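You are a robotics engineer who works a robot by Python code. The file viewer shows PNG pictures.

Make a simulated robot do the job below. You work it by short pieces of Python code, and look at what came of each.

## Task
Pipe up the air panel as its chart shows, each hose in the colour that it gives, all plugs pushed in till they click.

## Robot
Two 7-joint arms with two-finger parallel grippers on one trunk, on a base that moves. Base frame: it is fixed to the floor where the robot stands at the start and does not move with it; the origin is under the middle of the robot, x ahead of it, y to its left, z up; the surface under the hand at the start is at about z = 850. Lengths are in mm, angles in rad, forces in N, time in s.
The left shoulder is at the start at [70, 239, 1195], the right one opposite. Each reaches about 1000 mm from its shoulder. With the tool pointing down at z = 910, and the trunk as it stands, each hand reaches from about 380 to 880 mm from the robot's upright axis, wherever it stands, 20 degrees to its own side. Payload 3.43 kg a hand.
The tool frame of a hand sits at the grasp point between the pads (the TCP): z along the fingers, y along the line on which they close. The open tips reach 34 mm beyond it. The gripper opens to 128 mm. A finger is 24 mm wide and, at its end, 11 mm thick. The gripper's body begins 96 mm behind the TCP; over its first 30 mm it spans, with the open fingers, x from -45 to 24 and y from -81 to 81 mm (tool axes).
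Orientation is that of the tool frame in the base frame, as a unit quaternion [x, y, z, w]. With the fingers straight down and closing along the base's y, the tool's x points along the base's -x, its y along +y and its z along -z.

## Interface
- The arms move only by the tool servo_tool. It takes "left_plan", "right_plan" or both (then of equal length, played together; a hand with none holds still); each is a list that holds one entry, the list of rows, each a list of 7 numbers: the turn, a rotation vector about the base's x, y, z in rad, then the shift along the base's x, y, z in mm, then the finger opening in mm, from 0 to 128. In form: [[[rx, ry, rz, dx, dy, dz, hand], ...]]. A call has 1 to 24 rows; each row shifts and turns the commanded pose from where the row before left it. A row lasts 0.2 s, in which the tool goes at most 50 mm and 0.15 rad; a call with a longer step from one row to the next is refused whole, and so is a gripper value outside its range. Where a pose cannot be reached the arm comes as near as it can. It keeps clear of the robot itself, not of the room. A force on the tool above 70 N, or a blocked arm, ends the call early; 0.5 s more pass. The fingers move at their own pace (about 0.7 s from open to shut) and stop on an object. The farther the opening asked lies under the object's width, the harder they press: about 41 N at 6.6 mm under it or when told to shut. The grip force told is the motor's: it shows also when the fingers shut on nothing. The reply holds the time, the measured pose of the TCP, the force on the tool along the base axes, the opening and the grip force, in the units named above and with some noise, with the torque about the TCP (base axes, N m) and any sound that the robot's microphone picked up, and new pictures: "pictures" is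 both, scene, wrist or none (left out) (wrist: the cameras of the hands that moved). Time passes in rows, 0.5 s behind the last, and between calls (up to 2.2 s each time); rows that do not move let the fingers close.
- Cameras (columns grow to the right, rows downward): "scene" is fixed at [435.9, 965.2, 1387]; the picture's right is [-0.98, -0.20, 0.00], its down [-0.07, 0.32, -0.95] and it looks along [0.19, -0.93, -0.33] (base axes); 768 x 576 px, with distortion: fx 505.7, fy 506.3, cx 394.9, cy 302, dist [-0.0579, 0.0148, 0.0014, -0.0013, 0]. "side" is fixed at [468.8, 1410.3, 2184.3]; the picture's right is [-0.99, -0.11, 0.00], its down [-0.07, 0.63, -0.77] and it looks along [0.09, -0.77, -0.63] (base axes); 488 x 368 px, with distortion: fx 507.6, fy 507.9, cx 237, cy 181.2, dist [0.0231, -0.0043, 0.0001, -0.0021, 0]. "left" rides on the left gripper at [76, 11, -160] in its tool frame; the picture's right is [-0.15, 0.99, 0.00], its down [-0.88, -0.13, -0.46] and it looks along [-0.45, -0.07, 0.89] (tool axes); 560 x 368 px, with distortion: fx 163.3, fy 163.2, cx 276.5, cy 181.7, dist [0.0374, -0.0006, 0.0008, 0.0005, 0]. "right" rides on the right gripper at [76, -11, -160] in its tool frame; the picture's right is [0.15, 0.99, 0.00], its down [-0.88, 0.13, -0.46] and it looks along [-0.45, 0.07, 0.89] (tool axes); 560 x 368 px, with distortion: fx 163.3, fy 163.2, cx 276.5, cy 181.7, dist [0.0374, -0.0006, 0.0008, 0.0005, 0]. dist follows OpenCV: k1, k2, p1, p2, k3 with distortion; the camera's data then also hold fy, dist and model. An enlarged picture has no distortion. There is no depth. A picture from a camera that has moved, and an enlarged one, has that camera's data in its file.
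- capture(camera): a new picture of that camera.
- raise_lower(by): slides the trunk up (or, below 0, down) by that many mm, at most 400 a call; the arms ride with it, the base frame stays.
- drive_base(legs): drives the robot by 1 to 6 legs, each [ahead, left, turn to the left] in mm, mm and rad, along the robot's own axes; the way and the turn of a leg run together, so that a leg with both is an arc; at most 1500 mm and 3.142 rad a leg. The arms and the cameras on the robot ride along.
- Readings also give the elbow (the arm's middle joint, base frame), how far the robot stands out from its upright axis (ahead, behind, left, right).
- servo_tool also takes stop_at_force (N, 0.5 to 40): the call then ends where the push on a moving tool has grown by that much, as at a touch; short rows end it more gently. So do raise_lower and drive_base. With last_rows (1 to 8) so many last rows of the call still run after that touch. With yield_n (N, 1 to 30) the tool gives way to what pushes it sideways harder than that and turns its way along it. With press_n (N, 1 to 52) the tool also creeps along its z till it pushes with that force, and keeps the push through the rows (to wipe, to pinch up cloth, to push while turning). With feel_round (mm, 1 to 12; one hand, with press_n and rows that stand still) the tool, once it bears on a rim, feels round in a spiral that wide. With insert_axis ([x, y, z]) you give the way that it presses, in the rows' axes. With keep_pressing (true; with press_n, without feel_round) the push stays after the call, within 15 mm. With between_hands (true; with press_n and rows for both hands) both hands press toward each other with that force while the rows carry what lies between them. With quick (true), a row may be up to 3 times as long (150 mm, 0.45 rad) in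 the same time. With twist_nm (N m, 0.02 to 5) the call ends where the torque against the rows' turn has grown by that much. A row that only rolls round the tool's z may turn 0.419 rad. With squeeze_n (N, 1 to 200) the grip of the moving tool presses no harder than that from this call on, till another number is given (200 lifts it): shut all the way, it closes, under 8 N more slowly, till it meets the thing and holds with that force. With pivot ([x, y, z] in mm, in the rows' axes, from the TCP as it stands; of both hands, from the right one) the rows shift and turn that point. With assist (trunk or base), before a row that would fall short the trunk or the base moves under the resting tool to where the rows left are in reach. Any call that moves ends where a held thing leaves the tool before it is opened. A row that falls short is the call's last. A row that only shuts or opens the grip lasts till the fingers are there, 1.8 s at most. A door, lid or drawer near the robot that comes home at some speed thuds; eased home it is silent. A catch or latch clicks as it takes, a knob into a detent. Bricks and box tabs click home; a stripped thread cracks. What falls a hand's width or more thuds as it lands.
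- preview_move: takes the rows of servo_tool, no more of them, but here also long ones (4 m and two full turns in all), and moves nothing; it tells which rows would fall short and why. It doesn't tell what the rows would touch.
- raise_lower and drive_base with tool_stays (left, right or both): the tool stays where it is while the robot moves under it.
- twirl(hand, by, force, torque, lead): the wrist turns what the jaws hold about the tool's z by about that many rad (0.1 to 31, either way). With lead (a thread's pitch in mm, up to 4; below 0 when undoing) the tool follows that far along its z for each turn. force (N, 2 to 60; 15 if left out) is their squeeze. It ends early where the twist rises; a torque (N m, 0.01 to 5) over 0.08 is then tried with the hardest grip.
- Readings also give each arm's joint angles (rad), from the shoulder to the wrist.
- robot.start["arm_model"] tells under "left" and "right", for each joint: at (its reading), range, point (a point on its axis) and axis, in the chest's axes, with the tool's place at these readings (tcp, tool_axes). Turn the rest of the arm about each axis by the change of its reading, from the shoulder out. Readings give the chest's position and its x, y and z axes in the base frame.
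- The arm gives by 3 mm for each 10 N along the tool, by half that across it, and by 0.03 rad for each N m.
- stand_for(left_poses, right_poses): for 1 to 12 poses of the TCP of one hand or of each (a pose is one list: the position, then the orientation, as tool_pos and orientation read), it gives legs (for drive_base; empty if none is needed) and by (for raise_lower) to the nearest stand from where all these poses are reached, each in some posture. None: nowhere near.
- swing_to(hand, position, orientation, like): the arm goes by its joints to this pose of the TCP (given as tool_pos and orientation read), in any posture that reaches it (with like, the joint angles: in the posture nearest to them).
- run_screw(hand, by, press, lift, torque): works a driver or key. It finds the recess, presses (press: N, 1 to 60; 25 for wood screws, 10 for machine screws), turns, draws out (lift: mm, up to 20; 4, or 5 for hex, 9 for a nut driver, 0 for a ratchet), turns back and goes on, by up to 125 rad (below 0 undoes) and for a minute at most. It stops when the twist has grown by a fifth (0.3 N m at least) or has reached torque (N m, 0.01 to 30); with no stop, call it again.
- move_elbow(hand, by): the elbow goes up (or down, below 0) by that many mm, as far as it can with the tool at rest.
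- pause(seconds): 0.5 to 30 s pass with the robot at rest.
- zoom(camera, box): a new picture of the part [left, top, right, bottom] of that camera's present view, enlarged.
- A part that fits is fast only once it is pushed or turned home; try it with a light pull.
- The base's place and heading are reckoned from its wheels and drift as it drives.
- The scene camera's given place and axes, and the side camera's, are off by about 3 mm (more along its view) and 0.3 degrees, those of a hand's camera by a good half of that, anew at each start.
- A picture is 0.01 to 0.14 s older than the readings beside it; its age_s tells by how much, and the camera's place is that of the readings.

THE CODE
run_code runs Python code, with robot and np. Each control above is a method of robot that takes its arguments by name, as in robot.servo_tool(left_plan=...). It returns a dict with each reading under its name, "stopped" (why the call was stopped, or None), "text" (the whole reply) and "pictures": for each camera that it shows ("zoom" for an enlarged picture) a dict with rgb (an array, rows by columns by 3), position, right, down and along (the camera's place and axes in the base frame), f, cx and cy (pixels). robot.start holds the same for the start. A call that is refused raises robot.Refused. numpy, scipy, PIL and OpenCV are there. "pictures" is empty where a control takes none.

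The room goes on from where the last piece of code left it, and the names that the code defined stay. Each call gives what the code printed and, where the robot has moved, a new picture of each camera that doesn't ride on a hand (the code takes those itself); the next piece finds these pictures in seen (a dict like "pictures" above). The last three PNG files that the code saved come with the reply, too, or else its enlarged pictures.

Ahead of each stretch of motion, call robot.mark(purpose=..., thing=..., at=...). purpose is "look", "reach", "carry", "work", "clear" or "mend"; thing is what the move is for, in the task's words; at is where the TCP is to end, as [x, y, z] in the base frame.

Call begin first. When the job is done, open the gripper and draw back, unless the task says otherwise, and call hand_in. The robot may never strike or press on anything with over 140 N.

Request:
begin()

```text
The code runs in /workdir/runs/start0.
clock: 0.0
left_tool_pos: [641.0, 248.8, 1385.1]
left_orientation: [-0.001, 1.0, 0.0, 0.0]
left_ft_force: [0.4, -0.1, -0.1]
left_ft_torque: [0.01, 0.03, -0.02]
left_finger_gap: 128.1
left_gripper_force: 0.1
left_joint angles: [2.325, 0.421, -1.829, 0.96, 2.107, -2.009, 0.571]
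left_elbow: [368.9, 387.9, 1463.7]
right_tool_pos: [402.6, -183.2, 1407.7]
right_orientation: [0.0, 1.0, 0.0, -0.001]
right_ft_force: [0.1, 0.5, 0.5]
right_ft_torque: [-0.03, 0.02, 0.0]
right_finger_gap: 128.1
right_gripper_force: 0.0
right_joint angles: [2.454, 0.62, -1.478, 1.693, -0.714, 2.009, -1.829]
right_elbow: [299.7, -460.8, 1479.7]
trunk travel left (down, up): [-675.0, 265.0]
robot x, y, heading: [3.3, 3.0, 0.001]
stands out: [699.0, 299.0, 467.0, 536.0]
chest position: [5.3, -0.6, 1194.4]
chest axes: [[1.0, 0.0, -0.0037], [0.0, 1.0, 0.0001], [0.0037, -0.0001, 1.0]]
at 0 s; pictures: scene, side
```

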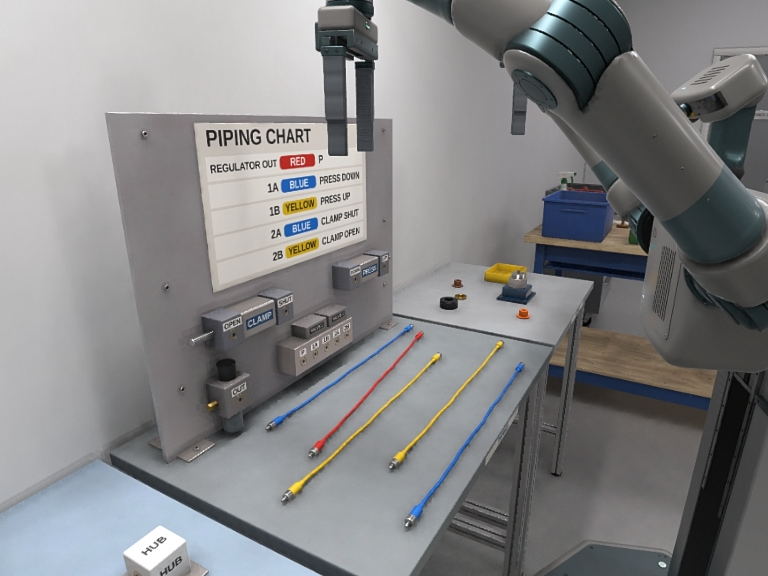

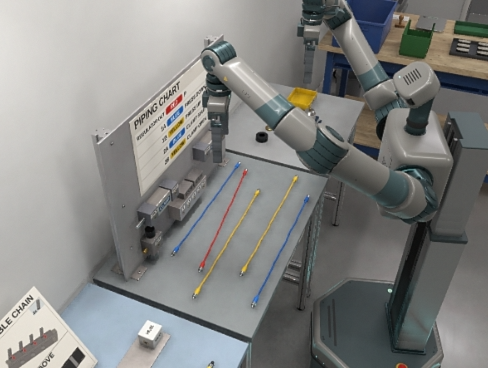

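```python
from PIL import Image
import cv2, json
print(robot.start.keys())
print({k:(v if k!='pictures' else {c:{kk:vv for kk,vv in p.items() if kk!='rgb'} for c,p in v.items()}) for k,v in robot.start.items() if k!='text'})
def save(p,name):
    Image.fromarray(np.asarray(p['rgb']).astype(np.uint8)).save(name)
z1=robot.zoom(camera='scene',box=[170,100,410,300])
save(z1['pictures']['zoom'],'z1.png')
z2=robot.zoom(camera='scene',box=[180,240,420,440])
save(z2['pictures']['zoom'],'z2.png')
z3=robot.zoom(camera='scene',box=[250,310,550,545])
save(z3['pictures']['zoom'],'z3.png')
print({kk:vv for kk,vv in z2['pictures']['zoom'].items() if kk!='rgb'}, z2['pictures']['zoom']['rgb'].shape)
```

```text
dict_keys(['stopped', 'text', 'clock', 'left_tool_pos', 'left_orientation', 'left_ft_force', 'left_ft_torque', 'left_finger_gap', 'left_gripper_force', 'left_joint angles', 'left_elbow', 'right_tool_pos', 'right_orientation', 'right_ft_force', 'right_ft_torque', 'right_finger_gap', 'right_gripper_force', 'right_joint angles', 'right_elbow', 'trunk travel left (down, up)', 'robot x, y, heading', 'stands out', 'chest position', 'chest axes', 'pictures', 'arm_model'])
{'stopped': None, 'clock': 0.0, 'left_tool_pos': [641.0, 248.8, 1385.1], 'left_orientation': [-0.001, 1.0, 0.0, 0.0], 'left_ft_force': [0.4, -0.1, -0.1], 'left_ft_torque': [0.01, 0.03, -0.02], 'left_finger_gap': 128.1, 'left_gripper_force': 0.1, 'left_joint angles': [2.325, 0.421, -1.829, 0.96, 2.107, -2.009, 0.571], 'left_elbow': [368.9, 387.9, 1463.7], 'right_tool_pos': [402.6, -183.2, 1407.7], 'right_orientation': [0.0, 1.0, 0.0, -0.001], 'right_ft_force': [0.1, 0.5, 0.5], 'right_ft_torque': [-0.03, 0.02, 0.0], 'right_finger_gap': 128.1, 'right_gripper_force': 0.0, 'right_joint angles': [2.454, 0.62, -1.478, 1.693,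 -0.714, 2.009, -1.829], 'right_elbow': [299.7, -460.8, 1479.7], 'trunk travel left (down, up)': [-675.0, 265.0], 'robot x, y, heading': [3.3, 3.0, 0.001], 'stands out': [699.0, 299.0, 467.0, 536.0], 'chest position': [5.3, -0.6, 1194.4], 'chest axes': [[1.0, 0.0, -0.0037], [0.0, 1.0, 0.0001], [0.0037, -0.0001, 1.0]], 'pictures': {'scene': {'position': array([ 435.9,  965.2, 1387. ]), 'right': array([-0.9799, -0.1995,  0.    ]), 'down': array([-0.065 ,  0.3191, -0.9455]), 'along': array([ 0.1886, -0.9265, -0.3257]), 'f': 505.7, 'cx': 394.9, 'cy': 302.0, 'fy': 506.3, 'dist': array([-0.0579,  0.0148,  0.0014, -0.0013,  0.    ]), 'model': 'radial', 'age_s': 0.112}, 'right': {'position': array([ 328.4, -194.7, 1569.1]), 'right': array([-1.472e-01,  9.891e-01,  3.000e-04]), 'down': array([0.8807, 0.131 , 0.4554]), 'along': array([ 0.4504,  0.0673, -0.8903]), 'f': 163.3, 'cx': 276.5, 'cy': 181.7, 'fy': 163.2, 'dist': array([ 0.0374, -0.0006,  0.0008,  0.0005,  0.    ]), 'model': 'radial', 'age_s': 0.03}, 'left': {'position': array([ 566. ,  259.9, 1547.2]), 'right': array([1.454e-01, 9.894e-01, 8.000e-04]), 'down': array([ 0.8813, -0.13  ,  0.4543]), 'along': array([ 0.4496, -0.0654, -0.8908]), 'f': 163.3, 'cx': 276.5, 'cy': 181.7, 'fy': 163.2, 'dist': array([ 0.0374, -0.0006,  0.0008,  0.0005,  0.    ]), 'model': 'radial', 'age_s': 0.05}, 'side': {'position': array([ 468.8, 1410.3, 2184.3]), 'right': array([-0.9938, -0.1108,  0.    ]), 'down': array([-0.0701,  0.6285, -0.7746]), 'along': array([ 0.0859, -0.7699, -0.6324]), 'f': 507.6, 'cx': 237.0, 'cy': 181.2, 'fy': 507.9, 'dist': array([ 0.0231, -0.0043,  0.0001, -0.0021,  0.    ]), 'model': 'radial', 'age_s': 0.065}}, 'arm_model': {'left': {'at': [2.32478, 0.42132, -1.8298, 0.96028, 2.10749, -2.00922, 0.5709], 'range': [[-1.15192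, 2.96706], [-0.40143, 2.56563], [-2.56563, 2.56563], [0.03491, 2.51327], [-2.86234, 2.86234], [-2.00713, 2.00713], [-3.00197, 3.00197]], 'point': [[65.5, 163.4, 0.6], [65.5, 239.5, 0.6], [150.7, 292.1, 81.2], [364.6, 386.0, 272.0], [455.5, 360.8, 333.5], [629.3, 249.1, 431.9], [629.7, 249.1, 376.9]], 'axis': [[0.0, -1.0, 0.0001], [-0.6872, 0.0001, 0.7264], [-0.6629, -0.4091, -0.6271], [0.5882, 0.2336, -0.7742], [-0.7595, 0.4883, -0.4298], [-0.5393, -0.8421, -0.0035], [-0.0068, 0.0001, 1.0]], 'slides': [False, False, False, False, False, False, False], 'tcp': [630.9, 249.0, 195.9], 'tool_axes': [[-1.0, -0.0012, -0.0068], [-0.0012, 1.0, -0.0001], [0.0068, -0.0001, -1.0]]}, 'right': {'at': [2.45341, 0.61977, -1.47829, 1.69297, -0.71436, 2.00887, -1.8298], 'range': [[-1.15192, 2.96706], [-0.40143, 2.56563], [-2.56563, 2.56563], [0.03491, 2.51327], [-2.86234, 2.86234], [-2.00713, 2.00713], [-3.00197, 3.00197]], 'point': [[65.5, -163.2, 0.6], [65.5, -239.3, 0.6], [131.7, -314.0, 81.7], [295.6, -461.7, 287.4], [338.1, -383.0, 355.7], [390.6, -182.6, 453.1], [391.0, -182.6, 398.1]], 'axis': [[0.0, -1.0, 0.0001], [0.7748, 0.0, -0.6323], [0.5147, -0.5807, 0.6307], [-0.8054, -0.0751, 0.588], [0.2292, 0.8753, 0.4257], [-0.9666, 0.2561, -0.0063], [0.0065, 0.0, -1.0]], 'slides': [False, False, False, False, False, False, False], 'tcp': [392.1, -182.6, 217.1], 'tool_axes': [[-1.0, 0.0, -0.0065], [0.0, 1.0, 0.0], [0.0065, 0.0, -1.0]]}}}
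{'position': array([ 435.9,  965.2, 1387. ]), 'right': array([-0.9799, -0.1995,  0.    ]), 'down': array([-0.065 ,  0.3191, -0.9455]), 'along': array([ 0.1886, -0.9265, -0.3257]), 'f': 1441.1, 'cx': 657.7, 'cy': 178.7, 'age_s': 0.112} (576, 768, 3)
at 0 s; pictures: z1.png, z2.png, z3.png
```

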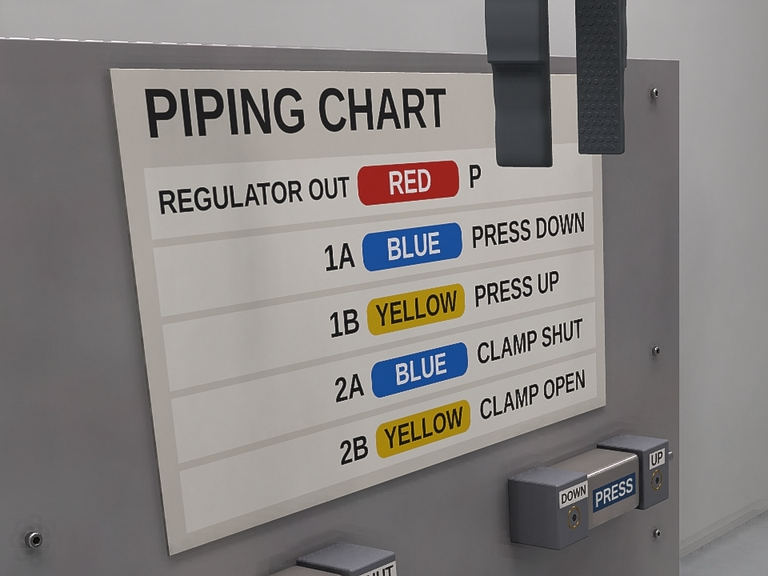

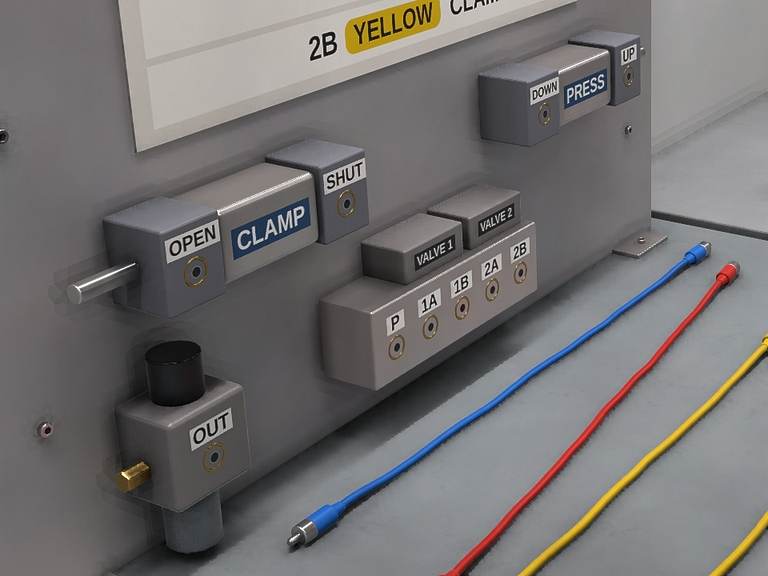

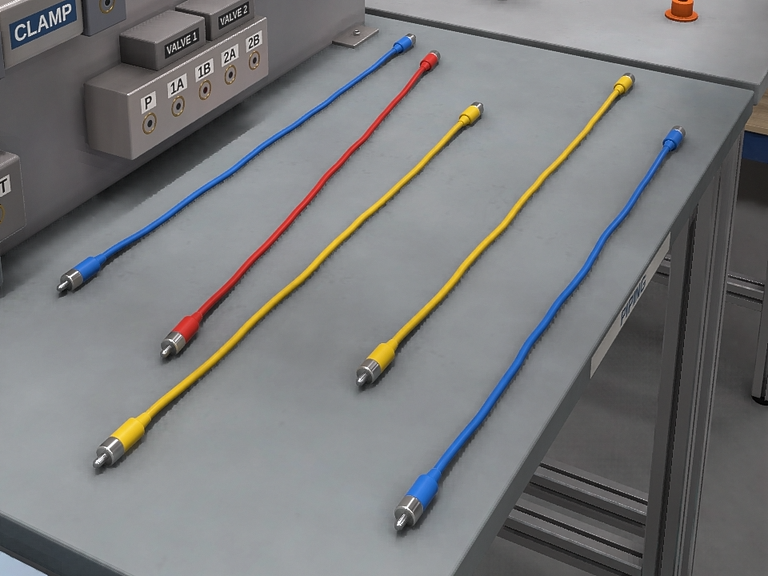

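```python
for c in ['left','right']:
    p=robot.capture(camera=c)['pictures'][c]
    im=Image.fromarray(p['rgb']).resize((1120,736),Image.LANCZOS); im.save(c+'0.png')
z=robot.zoom(camera='side',box=[110,130,330,330]); save(z['pictures']['zoom'],'z1.png')
```

```text
at 0 s; pictures: left0.png, right0.png, z1.png
```

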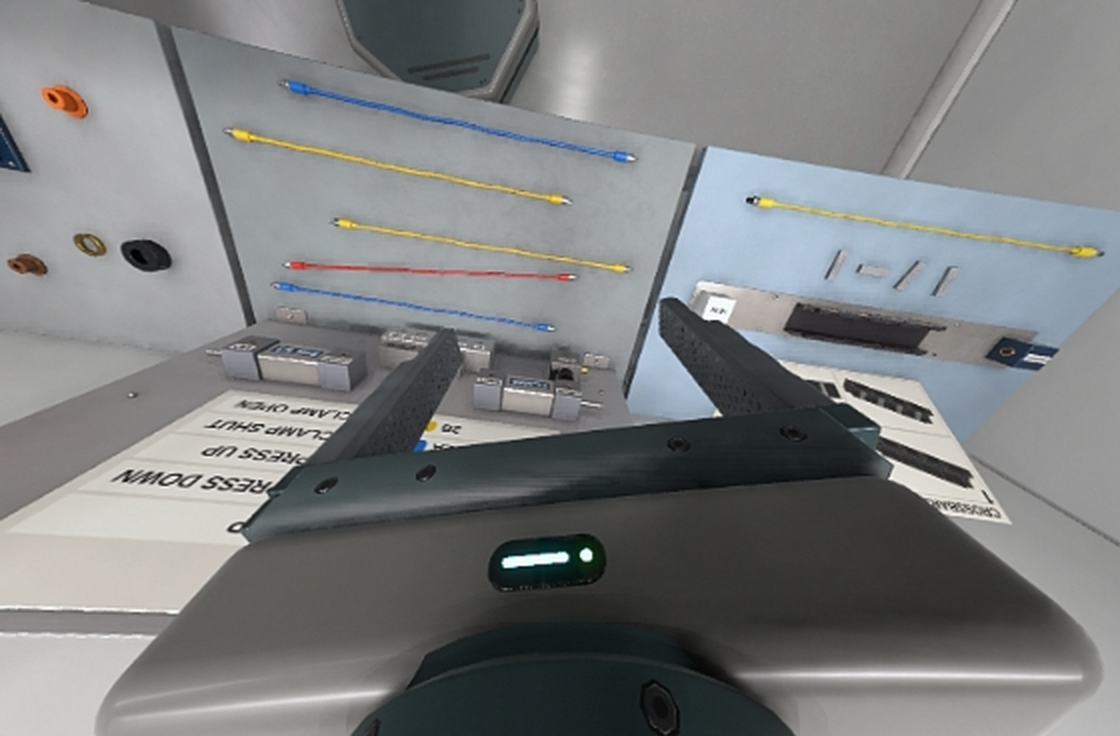

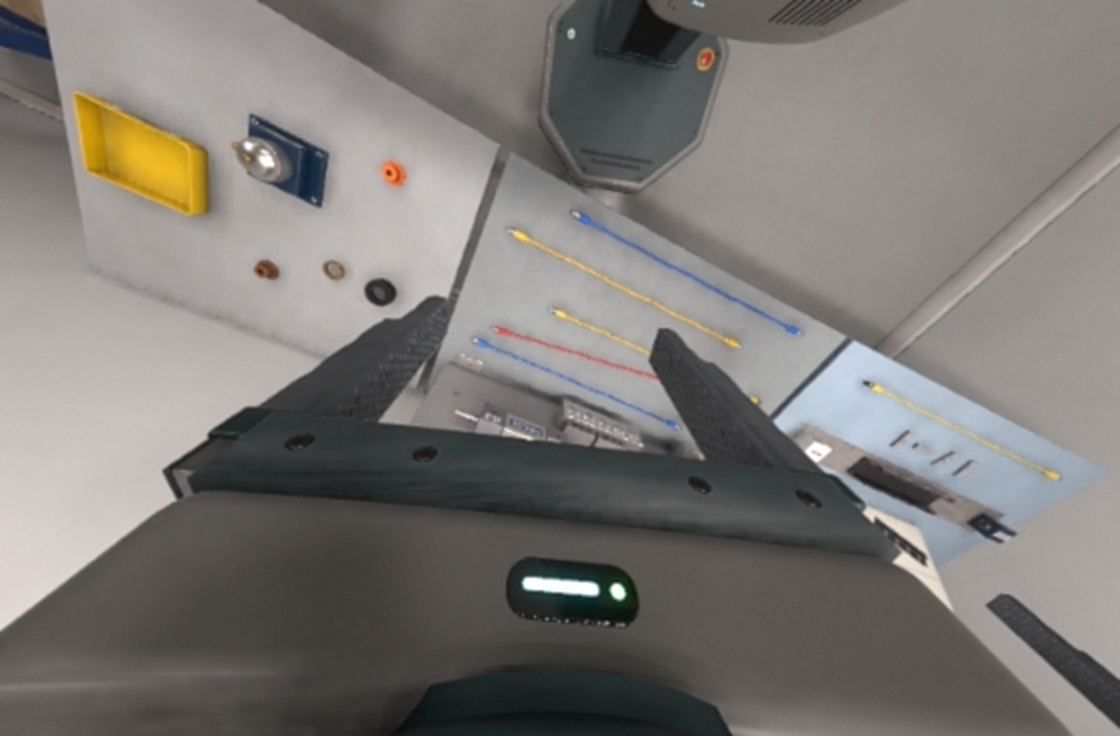

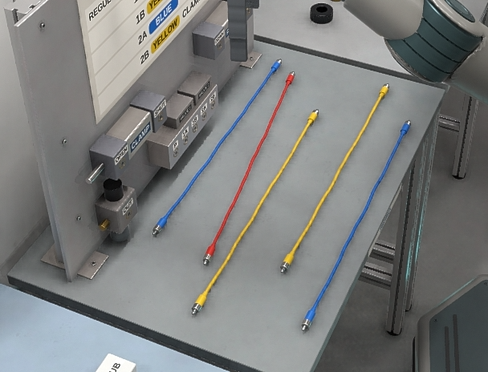

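```python
from scipy.spatial.transform import Rotation as Rot
from PIL import ImageDraw
np.set_printoptions(precision=2,suppress=True,linewidth=160)
def camR(p):
    return np.array([p['right'],p['down'],p['along']],float)
def ray(p,u,v):
    fx=p['f']; fy=p.get('fy',fx)
    if 'dist' in p and p['dist'] is not None:
        K=np.array([[fx,0,p['cx']],[0,fy,p['cy']],[0,0,1]])
        x,y=cv2.undistortPointsIter(np.array([[[u,v]]],float),K,np.array(p['dist'],float),None,None,(3,100,1e-9))[0,0]
    else:
        x=(u-p['cx'])/fx; y=(v-p['cy'])/fy
    d=camR(p).T@np.array([x,y,1.]); return np.array(p['position'],float),d/np.linalg.norm(d)
def proj(p,X):
    X=np.atleast_2d(np.array(X,float))
    c=(X-np.array(p['position']))@camR(p).T
    fx=p['f']; fy=p.get('fy',fx)
    K=np.array([[fx,0,p['cx']],[0,fy,p['cy']],[0,0,1]])
    d=np.array(p['dist'],float) if 'dist' in p and p['dist'] is not None else np.zeros(5)
    uv,_=cv2.projectPoints(c.reshape(-1,1,3),np.zeros(3),np.zeros(3),K,d)
    uv=uv.reshape(-1,2)
    return uv[0] if len(uv)==1 else uv
def tri(rays):
    A=np.zeros((3,3));b=np.zeros(3)
    for o,d in rays:
        M=np.eye(3)-np.outer(d,d);A+=M;b+=M@o
    X=np.linalg.solve(A,b)
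    return X,[float(np.linalg.norm((np.eye(3)-np.outer(d,d))@(X-o))) for o,d in rays]
def onz(r,z):
    o,d=r; return o+d*(z-o[2])/d[2]
def onplane(r,P,n):
    o,d=r; return o+d*((np.array(P)-o)@n)/(d@n)
def zoom(cam,box,name=None):
    p=robot.zoom(camera=cam,box=[float(b) for b in box])['pictures']['zoom']
    if name: save(p,name)
    return p
def zoomc(cam,c,w,name=None):
    asp={'scene':0.75,'side':368/488,'left':368/560,'right':368/560}[cam]
    W,H={'scene':(768,576),'side':(488,368),'left':(560,368),'right':(560,368)}[cam]
    h=w*asp
    l=min(max(c[0]-w/2,0),W-w); t=min(max(c[1]-h/2,0),H-h)
    return zoom(cam,[l,t,l+w,t+h],name)
ZS={}
ZS['man']=zoomc('scene',(322,345),100,'a.png')
ZS['clamp']=zoomc('scene',(258,318),100,'b.png')
ZS['press']=zoomc('scene',(362,272),100,'c.png')
for k in ZS: print(k,ZS[k]['f'],ZS[k]['cx'],ZS[k]['cy'],ZS[k]['rgb'].shape)
```

```text
man 3870.1 943.3 -41.6 (576, 768, 3)
clamp 3839.6 1428.4 166.3 (576, 768, 3)
press 3873.5 636.4 518.1 (576, 768, 3)
at 0 s; pictures: a.png, b.png, c.png
```

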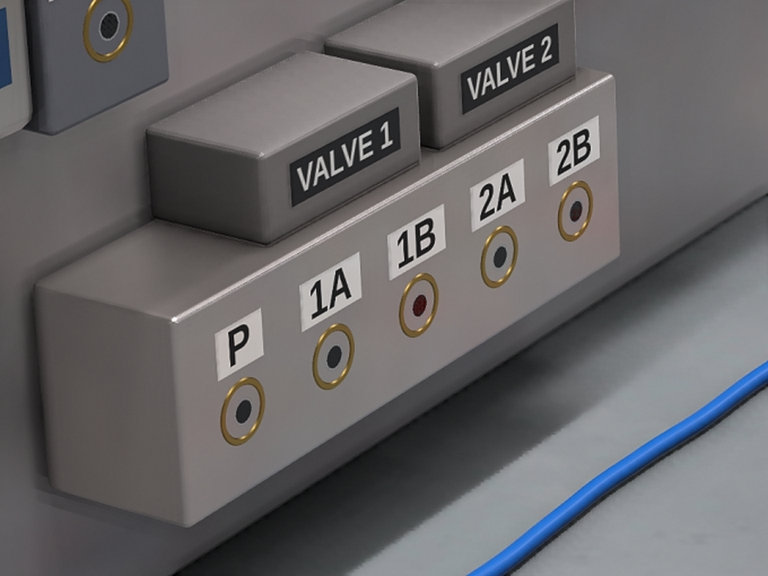

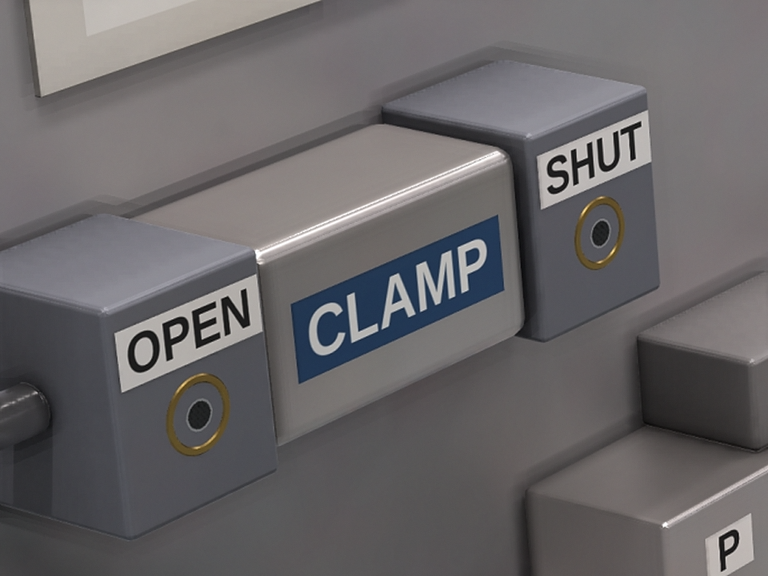

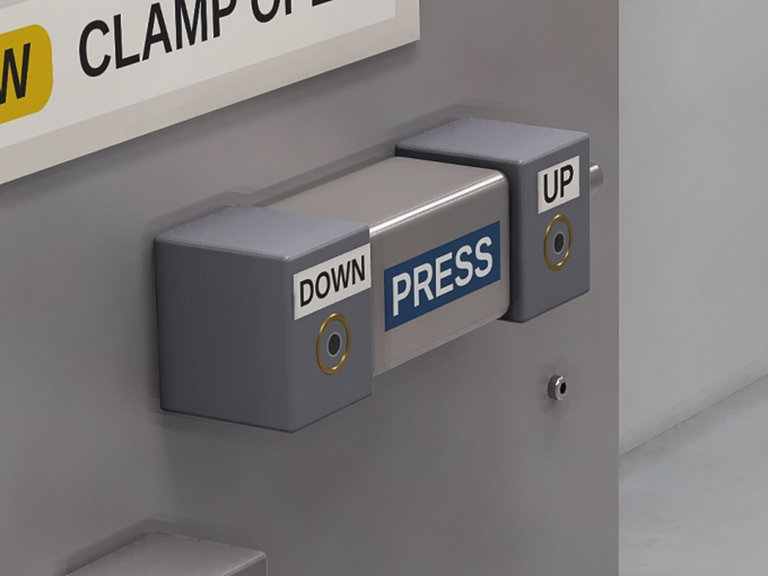

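```python
ZS['out']=zoomc('scene',(232,392),100,'a.png')
ZD={}
ZD['man']=zoomc('side',(186,203),70,'b.png')
ZD['clamp']=zoomc('side',(157,220),70,'c.png')
for k in ZD: print(k,ZD[k]['f'],ZD[k]['cx'],ZD[k]['cy'],ZD[k]['rgb'].shape)
```

```text
man 3543.8 599.5 34.3 (372, 488, 3)
clamp 3552.2 802.6 -84.9 (372, 488, 3)
at 0 s; pictures: a.png, b.png, c.png
```

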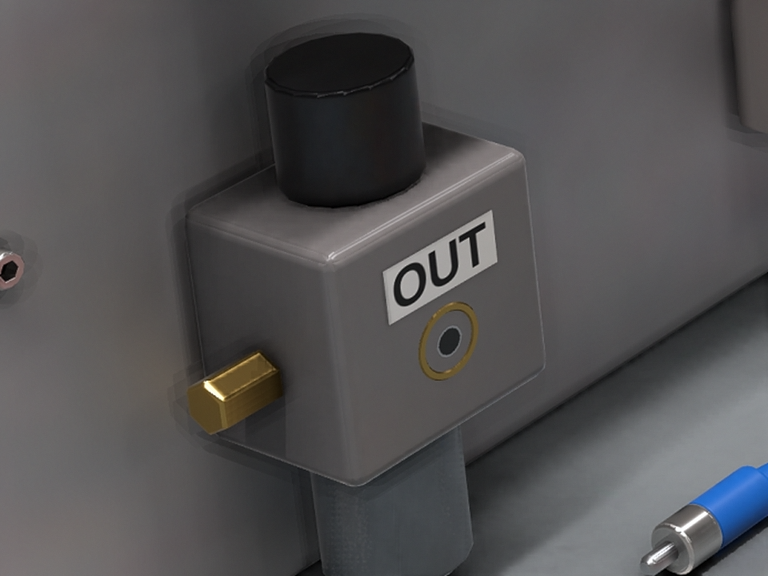

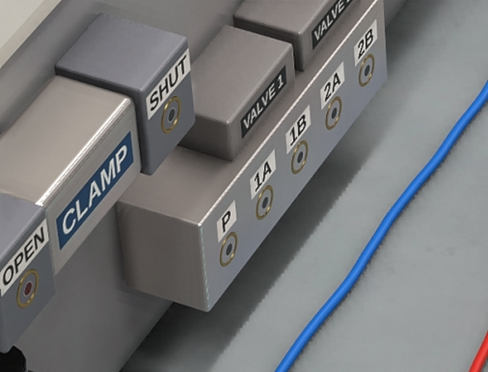

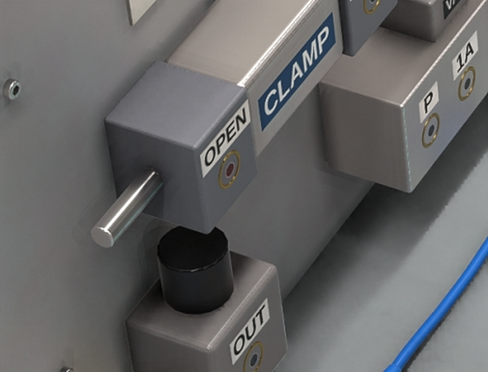

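```python
ZD['press']=zoomc('side',(208,152),70,'a.png')
ZD['out']=zoomc('side',(157,238),60,'b.png')
px_s={'P':('man',243.5,411.5),'1A':('man',334,356.5),'1B':('man',419.5,305.5),'2A':('man',500,257),'2B':('man',575.5,211),
'OPEN':('clamp',199,415),'SHUT':('clamp',600,233),'DOWN':('press',334,344),'UP':('press',558,243),'OUT':('out',449.5,341)}
px_d={'P':('man',229,248),'1A':('man',265,202),'1B':('man',300,157),'2A':('man',334,112),'2B':('man',367,69),'OPEN':('clamp',230,170),'SHUT':('man',171,114)}
for k in px_d:
    X,e=tri([ray(ZS[px_s[k][0]],*px_s[k][1:]),ray(ZD[px_d[k][0]],*px_d[k][1:])]); print(k,X,e)
```

```text
P [808.84  82.28 934.11] [2.180184910627715, 2.180184910627645]
1A [796.5   46.03 934.99] [2.1920261078857135, 2.1920261078857717]
1B [784.44   8.81 935.16] [2.143716111226428, 2.1437161112263334]
2A [772.81 -30.02 934.78] [1.9559808686357854, 1.9559808686358053]
2B [760.93 -67.63 935.  ] [1.801179546306781, 1.801179546306641]
OPEN [ 862.61  248.58 1056.08] [2.5270087430719492, 2.527008743072319]
SHUT [ 822.08  120.23 1056.64] [2.1761453857950688, 2.1761453857950617]
at 0 s; pictures: a.png, b.png
```

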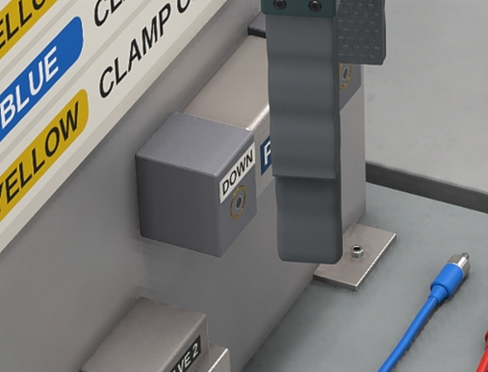

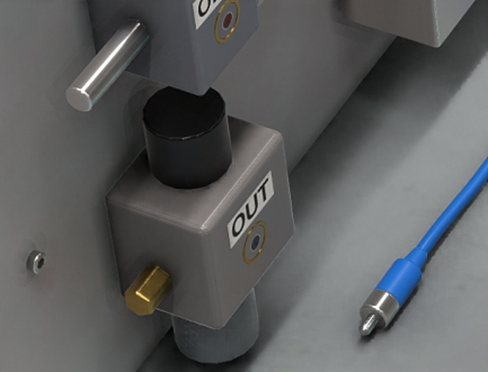

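```python
px_d.update({'DOWN':('press',238,203),'UP':('press',344,74),'OUT':('out',255,242)})
P0={}
for k in px_d:
    X,e=tri([ray(ZS[px_s[k][0]],*px_s[k][1:]),ray(ZD[px_d[k][0]],*px_d[k][1:])]); print(k,X,e); P0[k]=X
ZS['pl1']=zoomc('scene',(295,440),100,'a.png')
ZS['pl2']=zoomc('scene',(290,490),100,'b.png')
ZS['pl3']=zoomc('scene',(405,492),110,'c.png')
```

```text
P [808.84  82.28 934.11] [2.180184910627715, 2.180184910627645]
1A [796.5   46.03 934.99] [2.1920261078857135, 2.1920261078857717]
1B [784.44   8.81 935.16] [2.143716111226428, 2.1437161112263334]
2A [772.81 -30.02 934.78] [1.9559808686357854, 1.9559808686358053]
2B [760.93 -67.63 935.  ] [1.801179546306781, 1.801179546306641]
OPEN [ 862.61  248.58 1056.08] [2.5270087430719492, 2.527008743072319]
SHUT [ 822.08  120.23 1056.64] [2.1761453857950688, 2.1761453857950617]
DOWN [ 748.73 -107.63 1057.98] [2.0352724481141853, 2.035272448114277]
UP [ 708.5  -235.77 1057.99] [1.8686961287185262, 1.8686961287182424]
OUT [863.19 250.92 932.92] [2.834045756281311, 2.8340457562814536]
at 0 s; pictures: a.png, b.png, c.png
```

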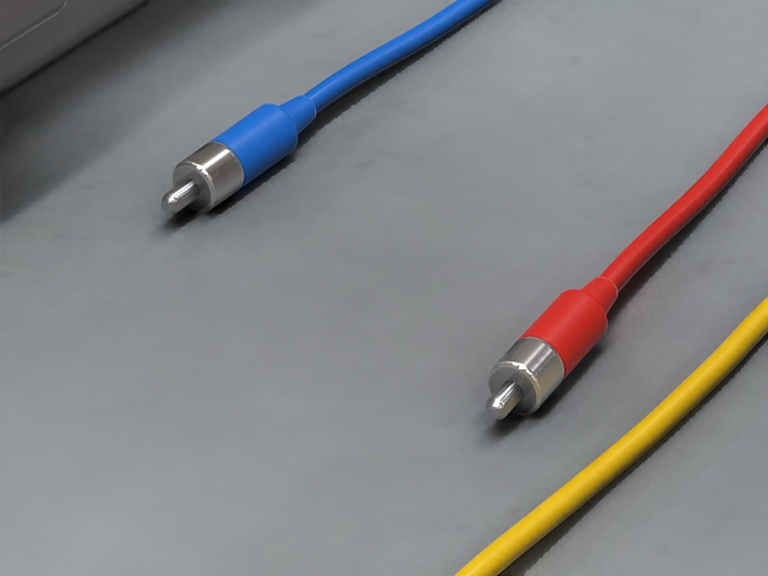

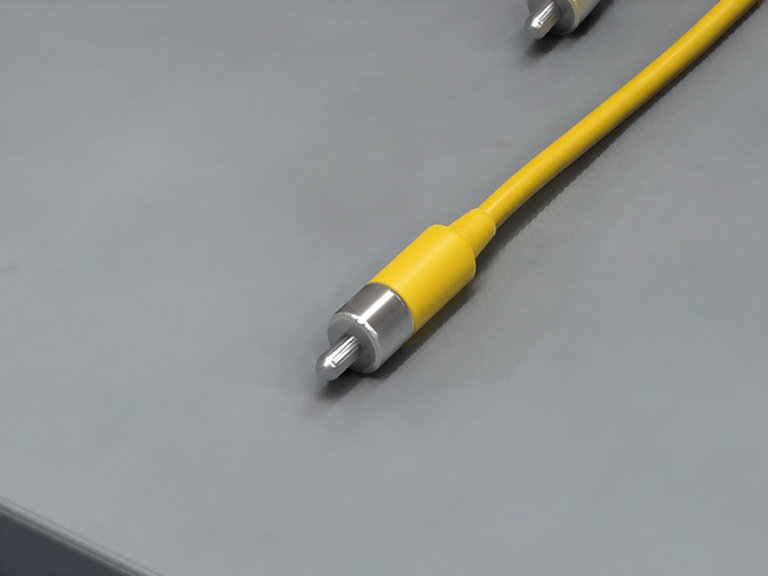

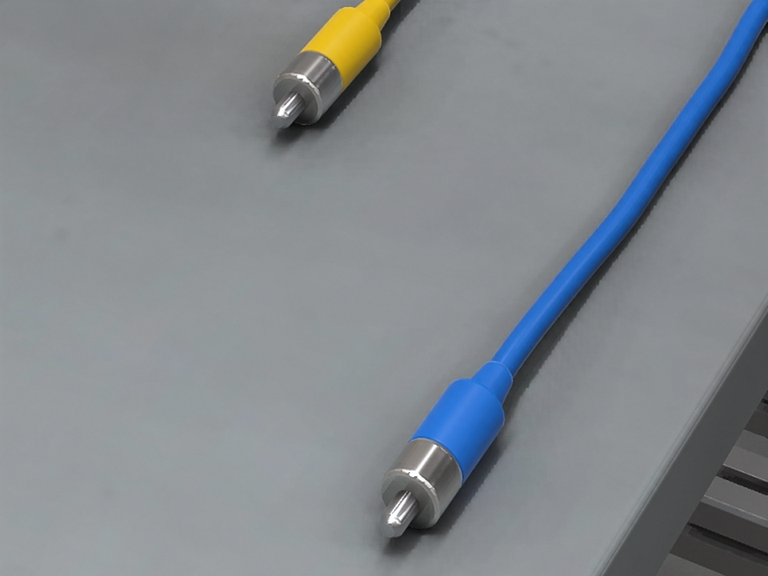

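```python
ZS['pr1']=zoomc('scene',(420,343),80,'a.png')
ZS['pr2']=zoomc('scene',(508,357),80,'b.png')
ZL={}
ZL['l']=zoom('left',[240,60,340,175],'c.png')
print(ZL['l']['f'],ZL['l']['rgb'].shape)
```

```text
534.1 (369, 560, 3)
at 0 s; pictures: a.png, b.png, c.png
```

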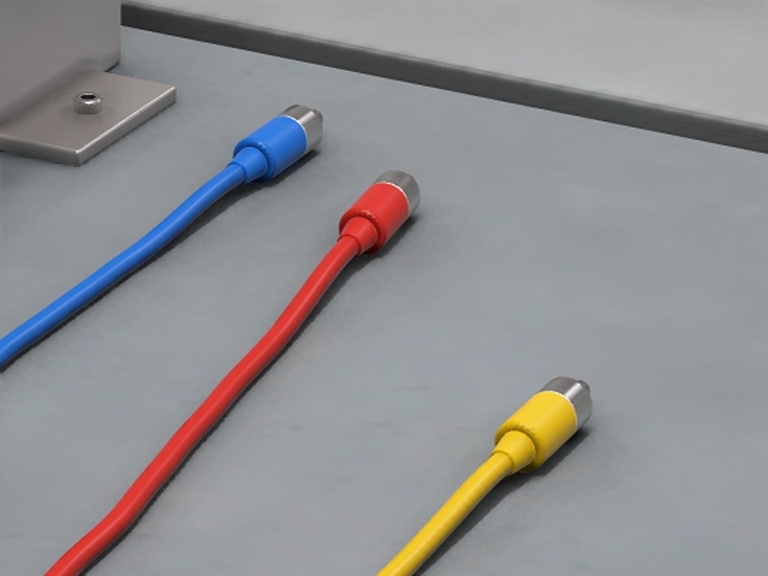

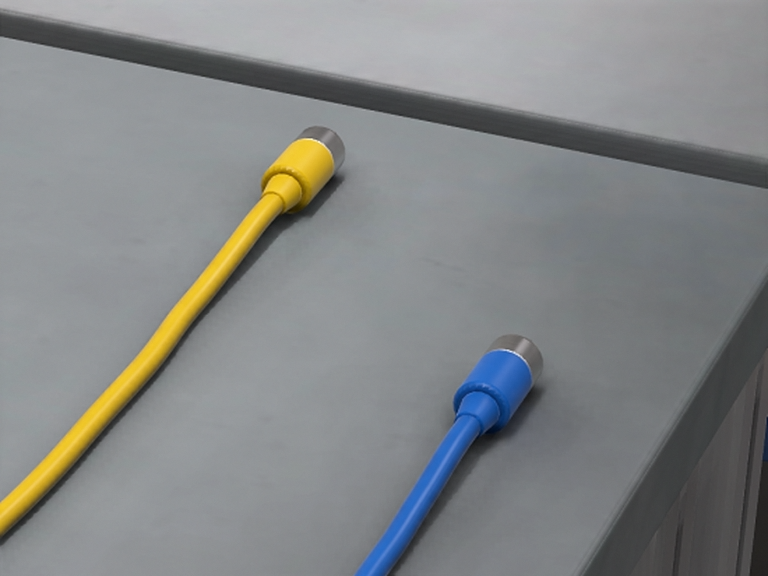

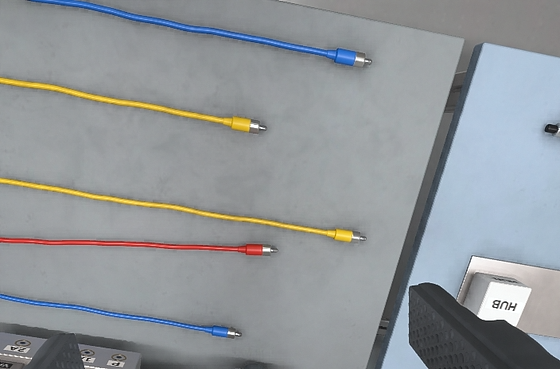

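```python
L0=robot.start['pictures']['left']; R0=robot.start['pictures']['right']; S0=robot.start['pictures']['scene']; D0=robot.start['pictures']['side']
cL={'b2L':(312,78),'y2L':(280,100),'y1L':(308,134),'rL':(283,138),'b1L':(272,163),'b2R':(147,44),'y2R':(118,67),'y1R':(171,112),'rR':(147,133),'b1R':(142,143)}
tiles=[]
for k,c in cL.items():
    ZL[k]=zoomc('left',c,40)
    tiles.append(ZL[k]['rgb'][84:284,130:430])
    print(k,ZL[k]['rgb'].shape,ZL[k]['f'],ZL[k]['cx'],ZL[k]['cy'])
im=np.vstack([np.hstack(tiles[0:3]),np.hstack(tiles[3:6]),np.hstack(tiles[6:9]),np.hstack([tiles[9]]*3)])
Image.fromarray(im).save('a.png')
```

```text
b2L (369, 560, 3) 2315.1 -214.9 1632.1
y2L (369, 560, 3) 2301.6 230.9 1326.2
y1L (369, 560, 3) 2301.6 -161.3 853.9
rL (369, 560, 3) 2292.7 188.7 796.0
b1L (369, 560, 3) 2288.2 343.3 446.1
b2R (369, 560, 3) 2355.6 2069.6 2090.7
y2R (369, 560, 3) 2334.4 2444.7 1754.7
y1R (369, 560, 3) 2313.7 1743.7 1154.3
rR (369, 560, 3) 2320.6 2074.8 862.2
b1R (369, 560, 3) 2327.5 2147.9 724.9
at 0 s; pictures: a.png
```

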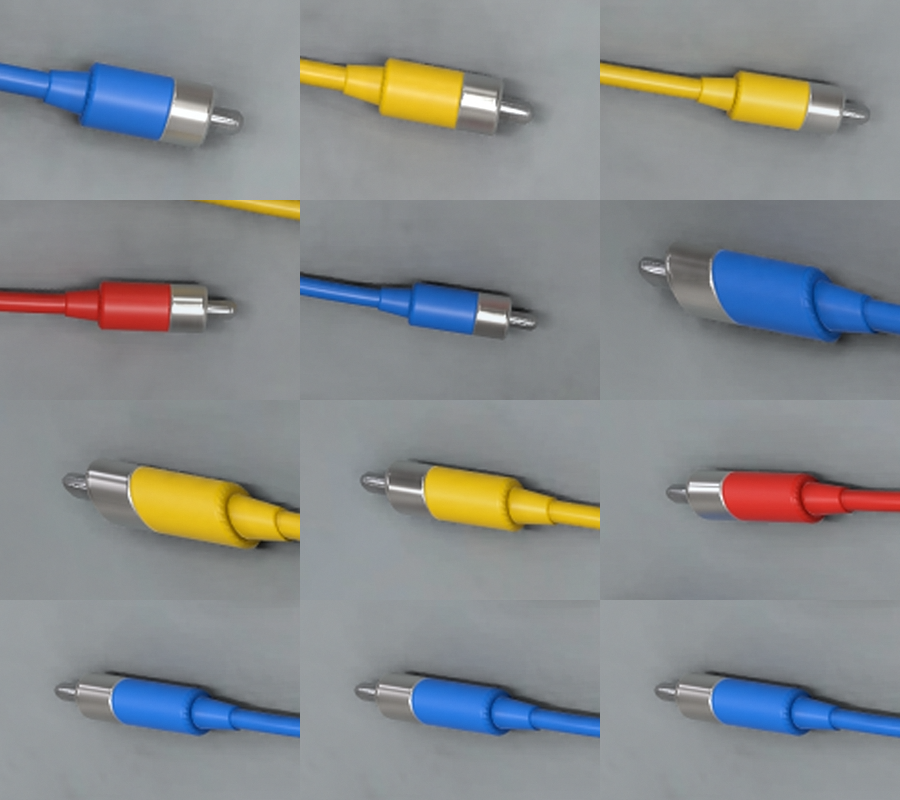

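```python
tl={'b2L':((242,123),(48,85)),'y2L':((230,116),(46,78)),'y1L':((270,117),(101,89)),'rL':((236,110),(67,104)),'b1L':((237,124),(81,99)),
'b2R':((39,65),(270,115)),'y2R':((63,81),(283,121)),'y1R':((60,81),(254,110)),'rR':((66,92),(245,99)),'b1R':((55,89),(234,117))}
ts={'b1L':('pl1',(166,204),(308,106)),'rL':('pl1',(492,413),(608,285)),'y1L':('pl2',(323,372),(486,220)),'y2L':('pl3',(281,121),None),'b2L':('pl3',(391,528),(501,371)),
'b1R':('pr1',None,(238,172)),'rR':('pr1',None,(349,245)),'y1R':('pr1',None,(503,461)),'y2R':('pr2',None,(274,201)),'b2R':('pr2',None,(468,424))}
for k in tl:
    for i in (0,1):
        r=ray(ZL[k],tl[k][i][0]+130,tl[k][i][1]+84)
        if ts[k][i+1]:
            X,e=tri([r,ray(ZS[ts[k][0]],*ts[k][i+1])]); print(k,i,X,np.round(e,1))
PL={}
for k in tl:
    a=onz(ray(ZL[k],tl[k][0][0]+130,tl[k][0][1]+84),859); b=onz(ray(ZL[k],tl[k][1][0]+130,tl[k][1][1]+84),859)
    PL[k]=(a,b); d=a-b
    print(k,a,b,np.linalg.norm(d),np.degrees(np.arctan2(d[1],d[0])))
```

```text
b2L 0 [532.55 414.8  863.73] [0.7 0.7]
b2L 1 [517.34 366.82 864.53] [0.7 0.7]
y2L 0 [581.41 292.72 863.43] [0.9 0.9]
y1L 0 [722.91 402.31 863.99] [0.6 0.6]
y1L 1 [707.59 354.06 864.88] [0.6 0.6]
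rL 0 [721.18 290.5  863.8 ] [0.1 0.1]
rL 1 [711.39 241.37 865.64] [0.5 0.5]
b1L 0 [827.46 229.63 864.85] [0. 0.]
b1L 1 [811.45 182.   865.28] [0.3 0.3]
b2R 1 [369.88 -99.37 865.83] [0.2 0.2]
y2R 1 [ 416.68 -219.04  867.1 ] [0. 0.]
y1R 1 [ 564.97 -113.9   866.4 ] [0. 0.]
rR 1 [ 623.16 -239.8   866.42] [0.6 0.6]
b1R 1 [ 662.15 -283.85  867.  ] [0.5 0.5]
b2L [533.04 416.   859.  ] [517.68 367.81 859.  ] 50.58515673249759 72.32138339521072
y2L [582.4  293.11 859.  ] [566.22 245.63 859.  ] 50.16440936608718 71.17723931643579
y1L [724.68 403.53 859.  ] [709.45 355.03 859.  ] 50.83077298286432 72.56454454040315
rL [722.33 290.73 859.  ] [713.28 241.29 859.  ] 50.26068670289331 79.61949527990483
b1L [829.67 229.36 859.  ] [814.01 181.34 859.  ] 50.513728731187136 71.93618944744644
b2R [ 351.72 -151.38  859.  ] [ 368.12 -102.92  859.  ] 51.160122842113935 -108.69856134258536
y2R [ 399.35 -273.73  859.  ] [ 414.87 -224.75  859.  ] 51.38370993405838 -107.57673115970128
y1R [ 550.23 -167.51  859.  ] [ 564.96 -117.96  859.  ] 51.69504765932585 -106.55053673675748
rR [ 613.82 -295.6   859.  ] [ 623.21 -245.37  859.  ] 51.10280062452691 -100.58567604988903
b1R [ 647.27 -338.62  859.  ] [ 662.81 -290.33  859.  ] 50.72627519009316 -107.83879448766515
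at 0 s; pictures: none, as the robot has not moved
```

```python
g1=zoom('scene',[230,0,470,180],'a.png')
g2=zoomc('scene',(350,130),70,'b.png')
g3=zoom('side',[170,30,350,166],'c.png')
```

```text
at 0 s; pictures: a.png, b.png, c.png
```

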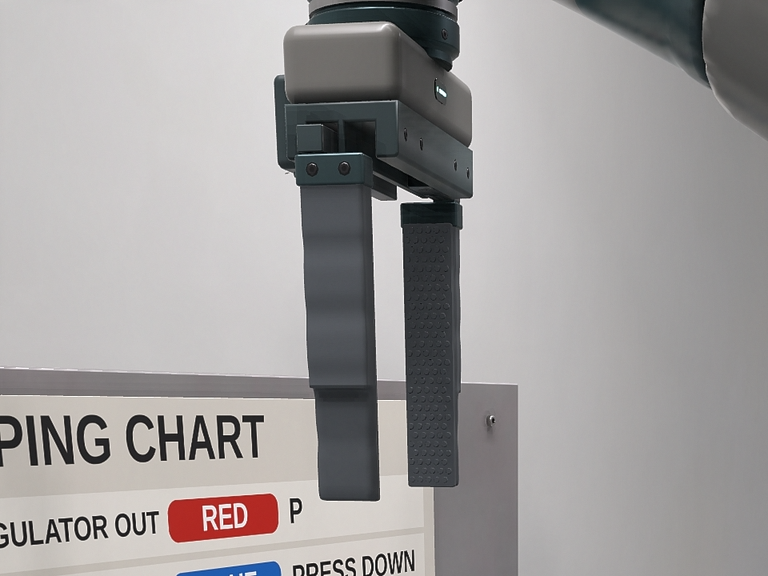

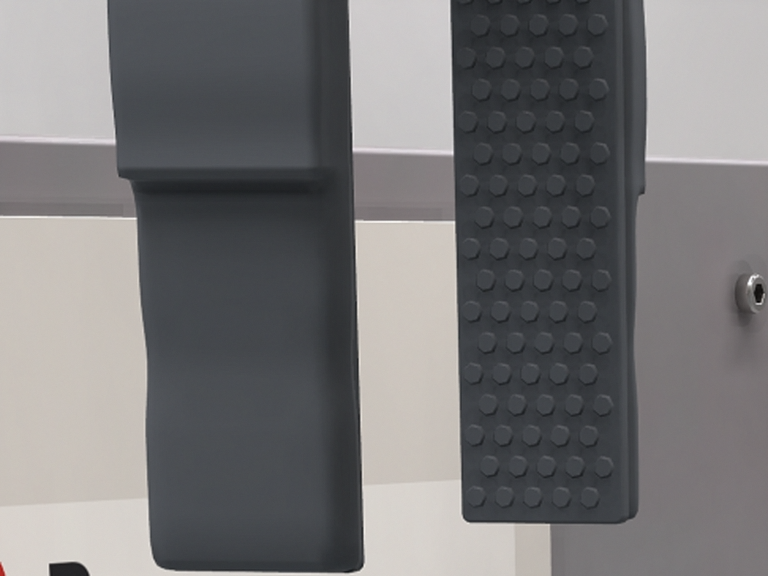

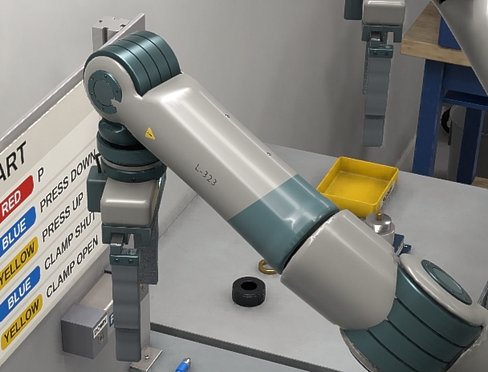

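```python
def toolT(r,h):
    return np.array(r[h+'_tool_pos'],float),Rot.from_quat(r[h+'_orientation']).as_matrix()
pL,RL=toolT(robot.start,'left')
for x in (12,-12):
    print('pad corner',x,proj(g2,pL+RL@np.array([x,-64,34])))
# housing: face at tool x=+24 edges
n=RL[:,0]
for nm,uv in {'rail near':(398,101),'rail far':(472,150),'rail bottom near':(398,160),'rail bottom far':(472,198),'hous near top':(398,24),'hous far top':(471,84)}.items():
    X=onplane(ray(g1,*uv),pL+n*(20 if 'rail' in nm else 22),n); print(nm,RL.T@(X-pL))
# plug size
def raydist(r,a,b):
    o,d=r; u=(a-b)/np.linalg.norm(a-b); m=np.cross(d,u); m/=np.linalg.norm(m); return (o-a)@m
def along(r,a,b):
    o,d=r; u=(b-a)/np.linalg.norm(a-b)
    s,_,_,_=np.linalg.lstsq(np.c_[u,-d],o-a,rcond=None); return s[0]
a,b=np.array([532.55,414.8,864.2]),np.array([517.34,366.82,864.2])
f=lambda u,v:ray(ZL['b2L'],u+130,v+84)
print('dia',raydist(f(135,69),a,b),raydist(f(123,135),a,b),'pin',raydist(f(225,108),a,b),raydist(f(221,132),a,b))
for uv in [(242,123),(211,117),(169,109),(88,93),(48,85)]: print(along(f(*uv),a,b))
A=np.array([P0[k] for k in P0]); c=A[:,:2].mean(0); U,S_,Vt=np.linalg.svd(A[:,:2]-c); t=Vt[0]*np.sign(Vt[0][1]); print(t,np.degrees(np.arctan2(t[1],t[0])))
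T=np.array([t[0],t[1],0]);N=np.array([t[1],-t[0],0]);Z=np.array([0,0,1.])
O=P0['1B'].copy();O[2]=0
def sdz(X): X=np.array(X)-O; return np.array([X@T,X@N,X[2]])
for k in P0: print(k,sdz(P0[k]))
for k in tl:
    a=onz(ray(ZL[k],tl[k][0][0]+130,tl[k][0][1]+84),865); b=onz(ray(ZL[k],tl[k][1][0]+130,tl[k][1][1]+84),865); PL[k]=(a,b)
    print(k,sdz(a),sdz(b))
```

```text
pad corner 12 [632.28 545.73]
pad corner -12 [469.45 544.19]
rail near [  20.     56.77 -118.73]
rail far [  20.    -69.71 -119.58]
rail bottom near [ 20.    58.81 -97.67]
rail bottom far [ 20.   -68.72 -99.16]
hous near top [  22.     61.36 -144.14]
hous far top [  22.    -60.45 -145.2 ]
dia -6.125413923229502 7.990835250496576 pin -1.7219633322147871 3.412004281058848
-0.2634810811087199
7.7986443191394965
18.687773105842187
39.637332701559856
49.94633424169689
[0.3  0.95] 72.29561628504598
P [ 77.41   0.9  934.11]
1A [ 39.13   0.17 934.99]
1B [  0.     0.   935.16]
2A [-40.53   0.73 934.78]
2B [-79.96   0.85 935.  ]
OPEN [ 252.19    1.55 1056.08]
SHUT [ 117.59    1.98 1056.64]
DOWN [-121.78    1.39 1057.98]
UP [-256.09    2.04 1057.99]
OUT [254.59   1.4  932.92]
b2L [ 310.25 -362.63  865.  ] [ 260.11 -362.61  865.  ]
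y2L [ 209.07 -278.97  865.  ] [ 159.36 -279.94  865.  ]
y1L [ 356.24 -177.9   865.  ] [ 305.85 -177.67  865.  ]
rL [ 249.01 -146.11  865.  ] [ 199.6  -139.76  865.  ]
b1L [223.42 -26.25 865.  ] [173.35 -26.57 865.  ]
b2R [-280.21 -362.82  865.  ] [-229.5  -361.94  865.  ]
y2R [-381.39 -280.95  865.  ] [-330.46 -281.07  865.  ]
y1R [-235.6  -170.49  865.  ] [-184.37 -171.52  865.  ]
rR [-337.39  -71.83  865.  ] [-287.13  -78.11  865.  ]
b1R [-367.93  -27.28  865.  ] [-317.64  -27.16  865.  ]
at 0 s; pictures: none, as the robot has not moved
```

```python
from scipy.spatial.transform import Slerp
from scipy.interpolate import PchipInterpolator
TH=np.radians(30)
YAWN=np.degrees(np.arctan2(N[1],N[0]))
def W(s,d,z): return O+T*s+N*d+Z*z
def uvec(a): # a: degrees from the panel normal, positive to the left
    a=np.radians(a); return N*np.cos(a)+T*np.sin(a)
def Rtool(a,lean=0.,th=None):
    th=TH if th is None else np.radians(th)
    u=uvec(a); z=u*np.sin(th)-Z*np.cos(th); x=-u*np.cos(th)-Z*np.sin(th); y=np.cross(z,x)
    R=np.c_[x,y,z]
    return Rot.from_rotvec(u*np.radians(-lean)).as_matrix()@R   # lean>0: hand leans to the left
TIP=np.array([0,0,0.])
def tipoff(ahead=41.,below=29.):  # pin tip in the tool frame
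    return Rtool(0).T@(N*ahead-Z*below)
def pose(tip,a,lean=0.,off=None):
    R=Rtool(a,lean); off=tipoff() if off is None else off
    return np.array(tip)-R@off,R
st=robot.start
def upd(r):
    global st
    st=r; return r
def cur(h): return toolT(st,h)
def rows_long(h,poses,g):
    p,R=cur(h); out=[]
    for q,Q in poses:
        out.append(list(Rot.from_matrix(Q@R.T).as_rotvec())+list(q-p)+[g]); p,R=q,Q
    return [[[float(x) for x in r] for r in out]]
print('lean check',Rtool(0,20)[:,2]@T)
Ls=[pose(W(223,-90,960),80),pose(W(223,-62,862),80),pose(W(230,-170,960),70),pose(W(170,-120,1053),10,10),pose(W(118,-15,1053),0,10),pose(W(118,10,1053),0,10)]
Rs=[pose(W(-368,-70,960),-72),pose(W(-368,-25,862),-72),pose(W(-320,-170,960),-70),pose(W(-100,-100,950),-10,-10),pose(W(-40,-15,931),0,-10),pose(W(-40,10,931),0,-10)]
r=robot.preview_move(left_plan=rows_long('left',Ls,50),right_plan=rows_long('right',Rs,50))
print(r.keys()); print(r['text'])
```

```text
lean check -0.2961981327260237
dict_keys(['stopped', 'text', 'every row is in reach', 'pictures'])
every row is in reach
at 0 s; pictures: scene, side
```

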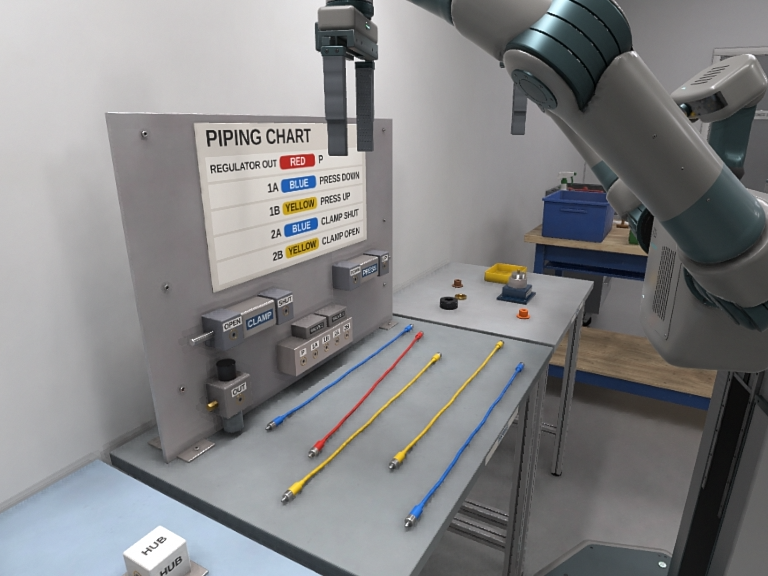

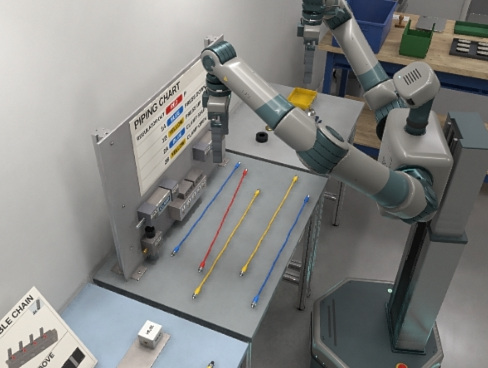

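```python
PS={k:sdz(P0[k]) for k in P0}
def prev(hose,pl,ll,pr,lr):
    aL=sdz(PL[hose+'L'][0]); aR=sdz(PL[hose+'R'][0])
    L=[pose(W(aL[0],aL[1],960),90),pose(W(aL[0],aL[1],860),90),pose(W(aL[0],-260,980),80),pose(W(PS[pl][0]+20,-120,PS[pl][2]),10,ll),pose(W(PS[pl][0],10,PS[pl][2]),0,ll)]
    R=[pose(W(aR[0],aR[1],960),-90),pose(W(aR[0],aR[1],860),-90),pose(W(aR[0]+30,-260,980),-80),pose(W(PS[pr][0]-20,-120,PS[pr][2]),-10,lr),pose(W(PS[pr][0],10,PS[pr][2]),0,lr)]
    r=robot.preview_move(left_plan=rows_long('left',L,30),right_plan=rows_long('right',R,30))
    print(hose,pl,pr,r['text'])
prev('r','OUT',10,'P',-25)
prev('y1','OPEN',0,'2B',0)
prev('y2','1B',0,'UP',0)
prev('b2','1A',-10,'DOWN',-15)
```

```text
r OUT P every row is in reach
y1 OPEN 2B every row is in reach
y2 1B UP every row is in reach
b2 1A DOWN every row is in reach
at 0 s; pictures: scene, side
```

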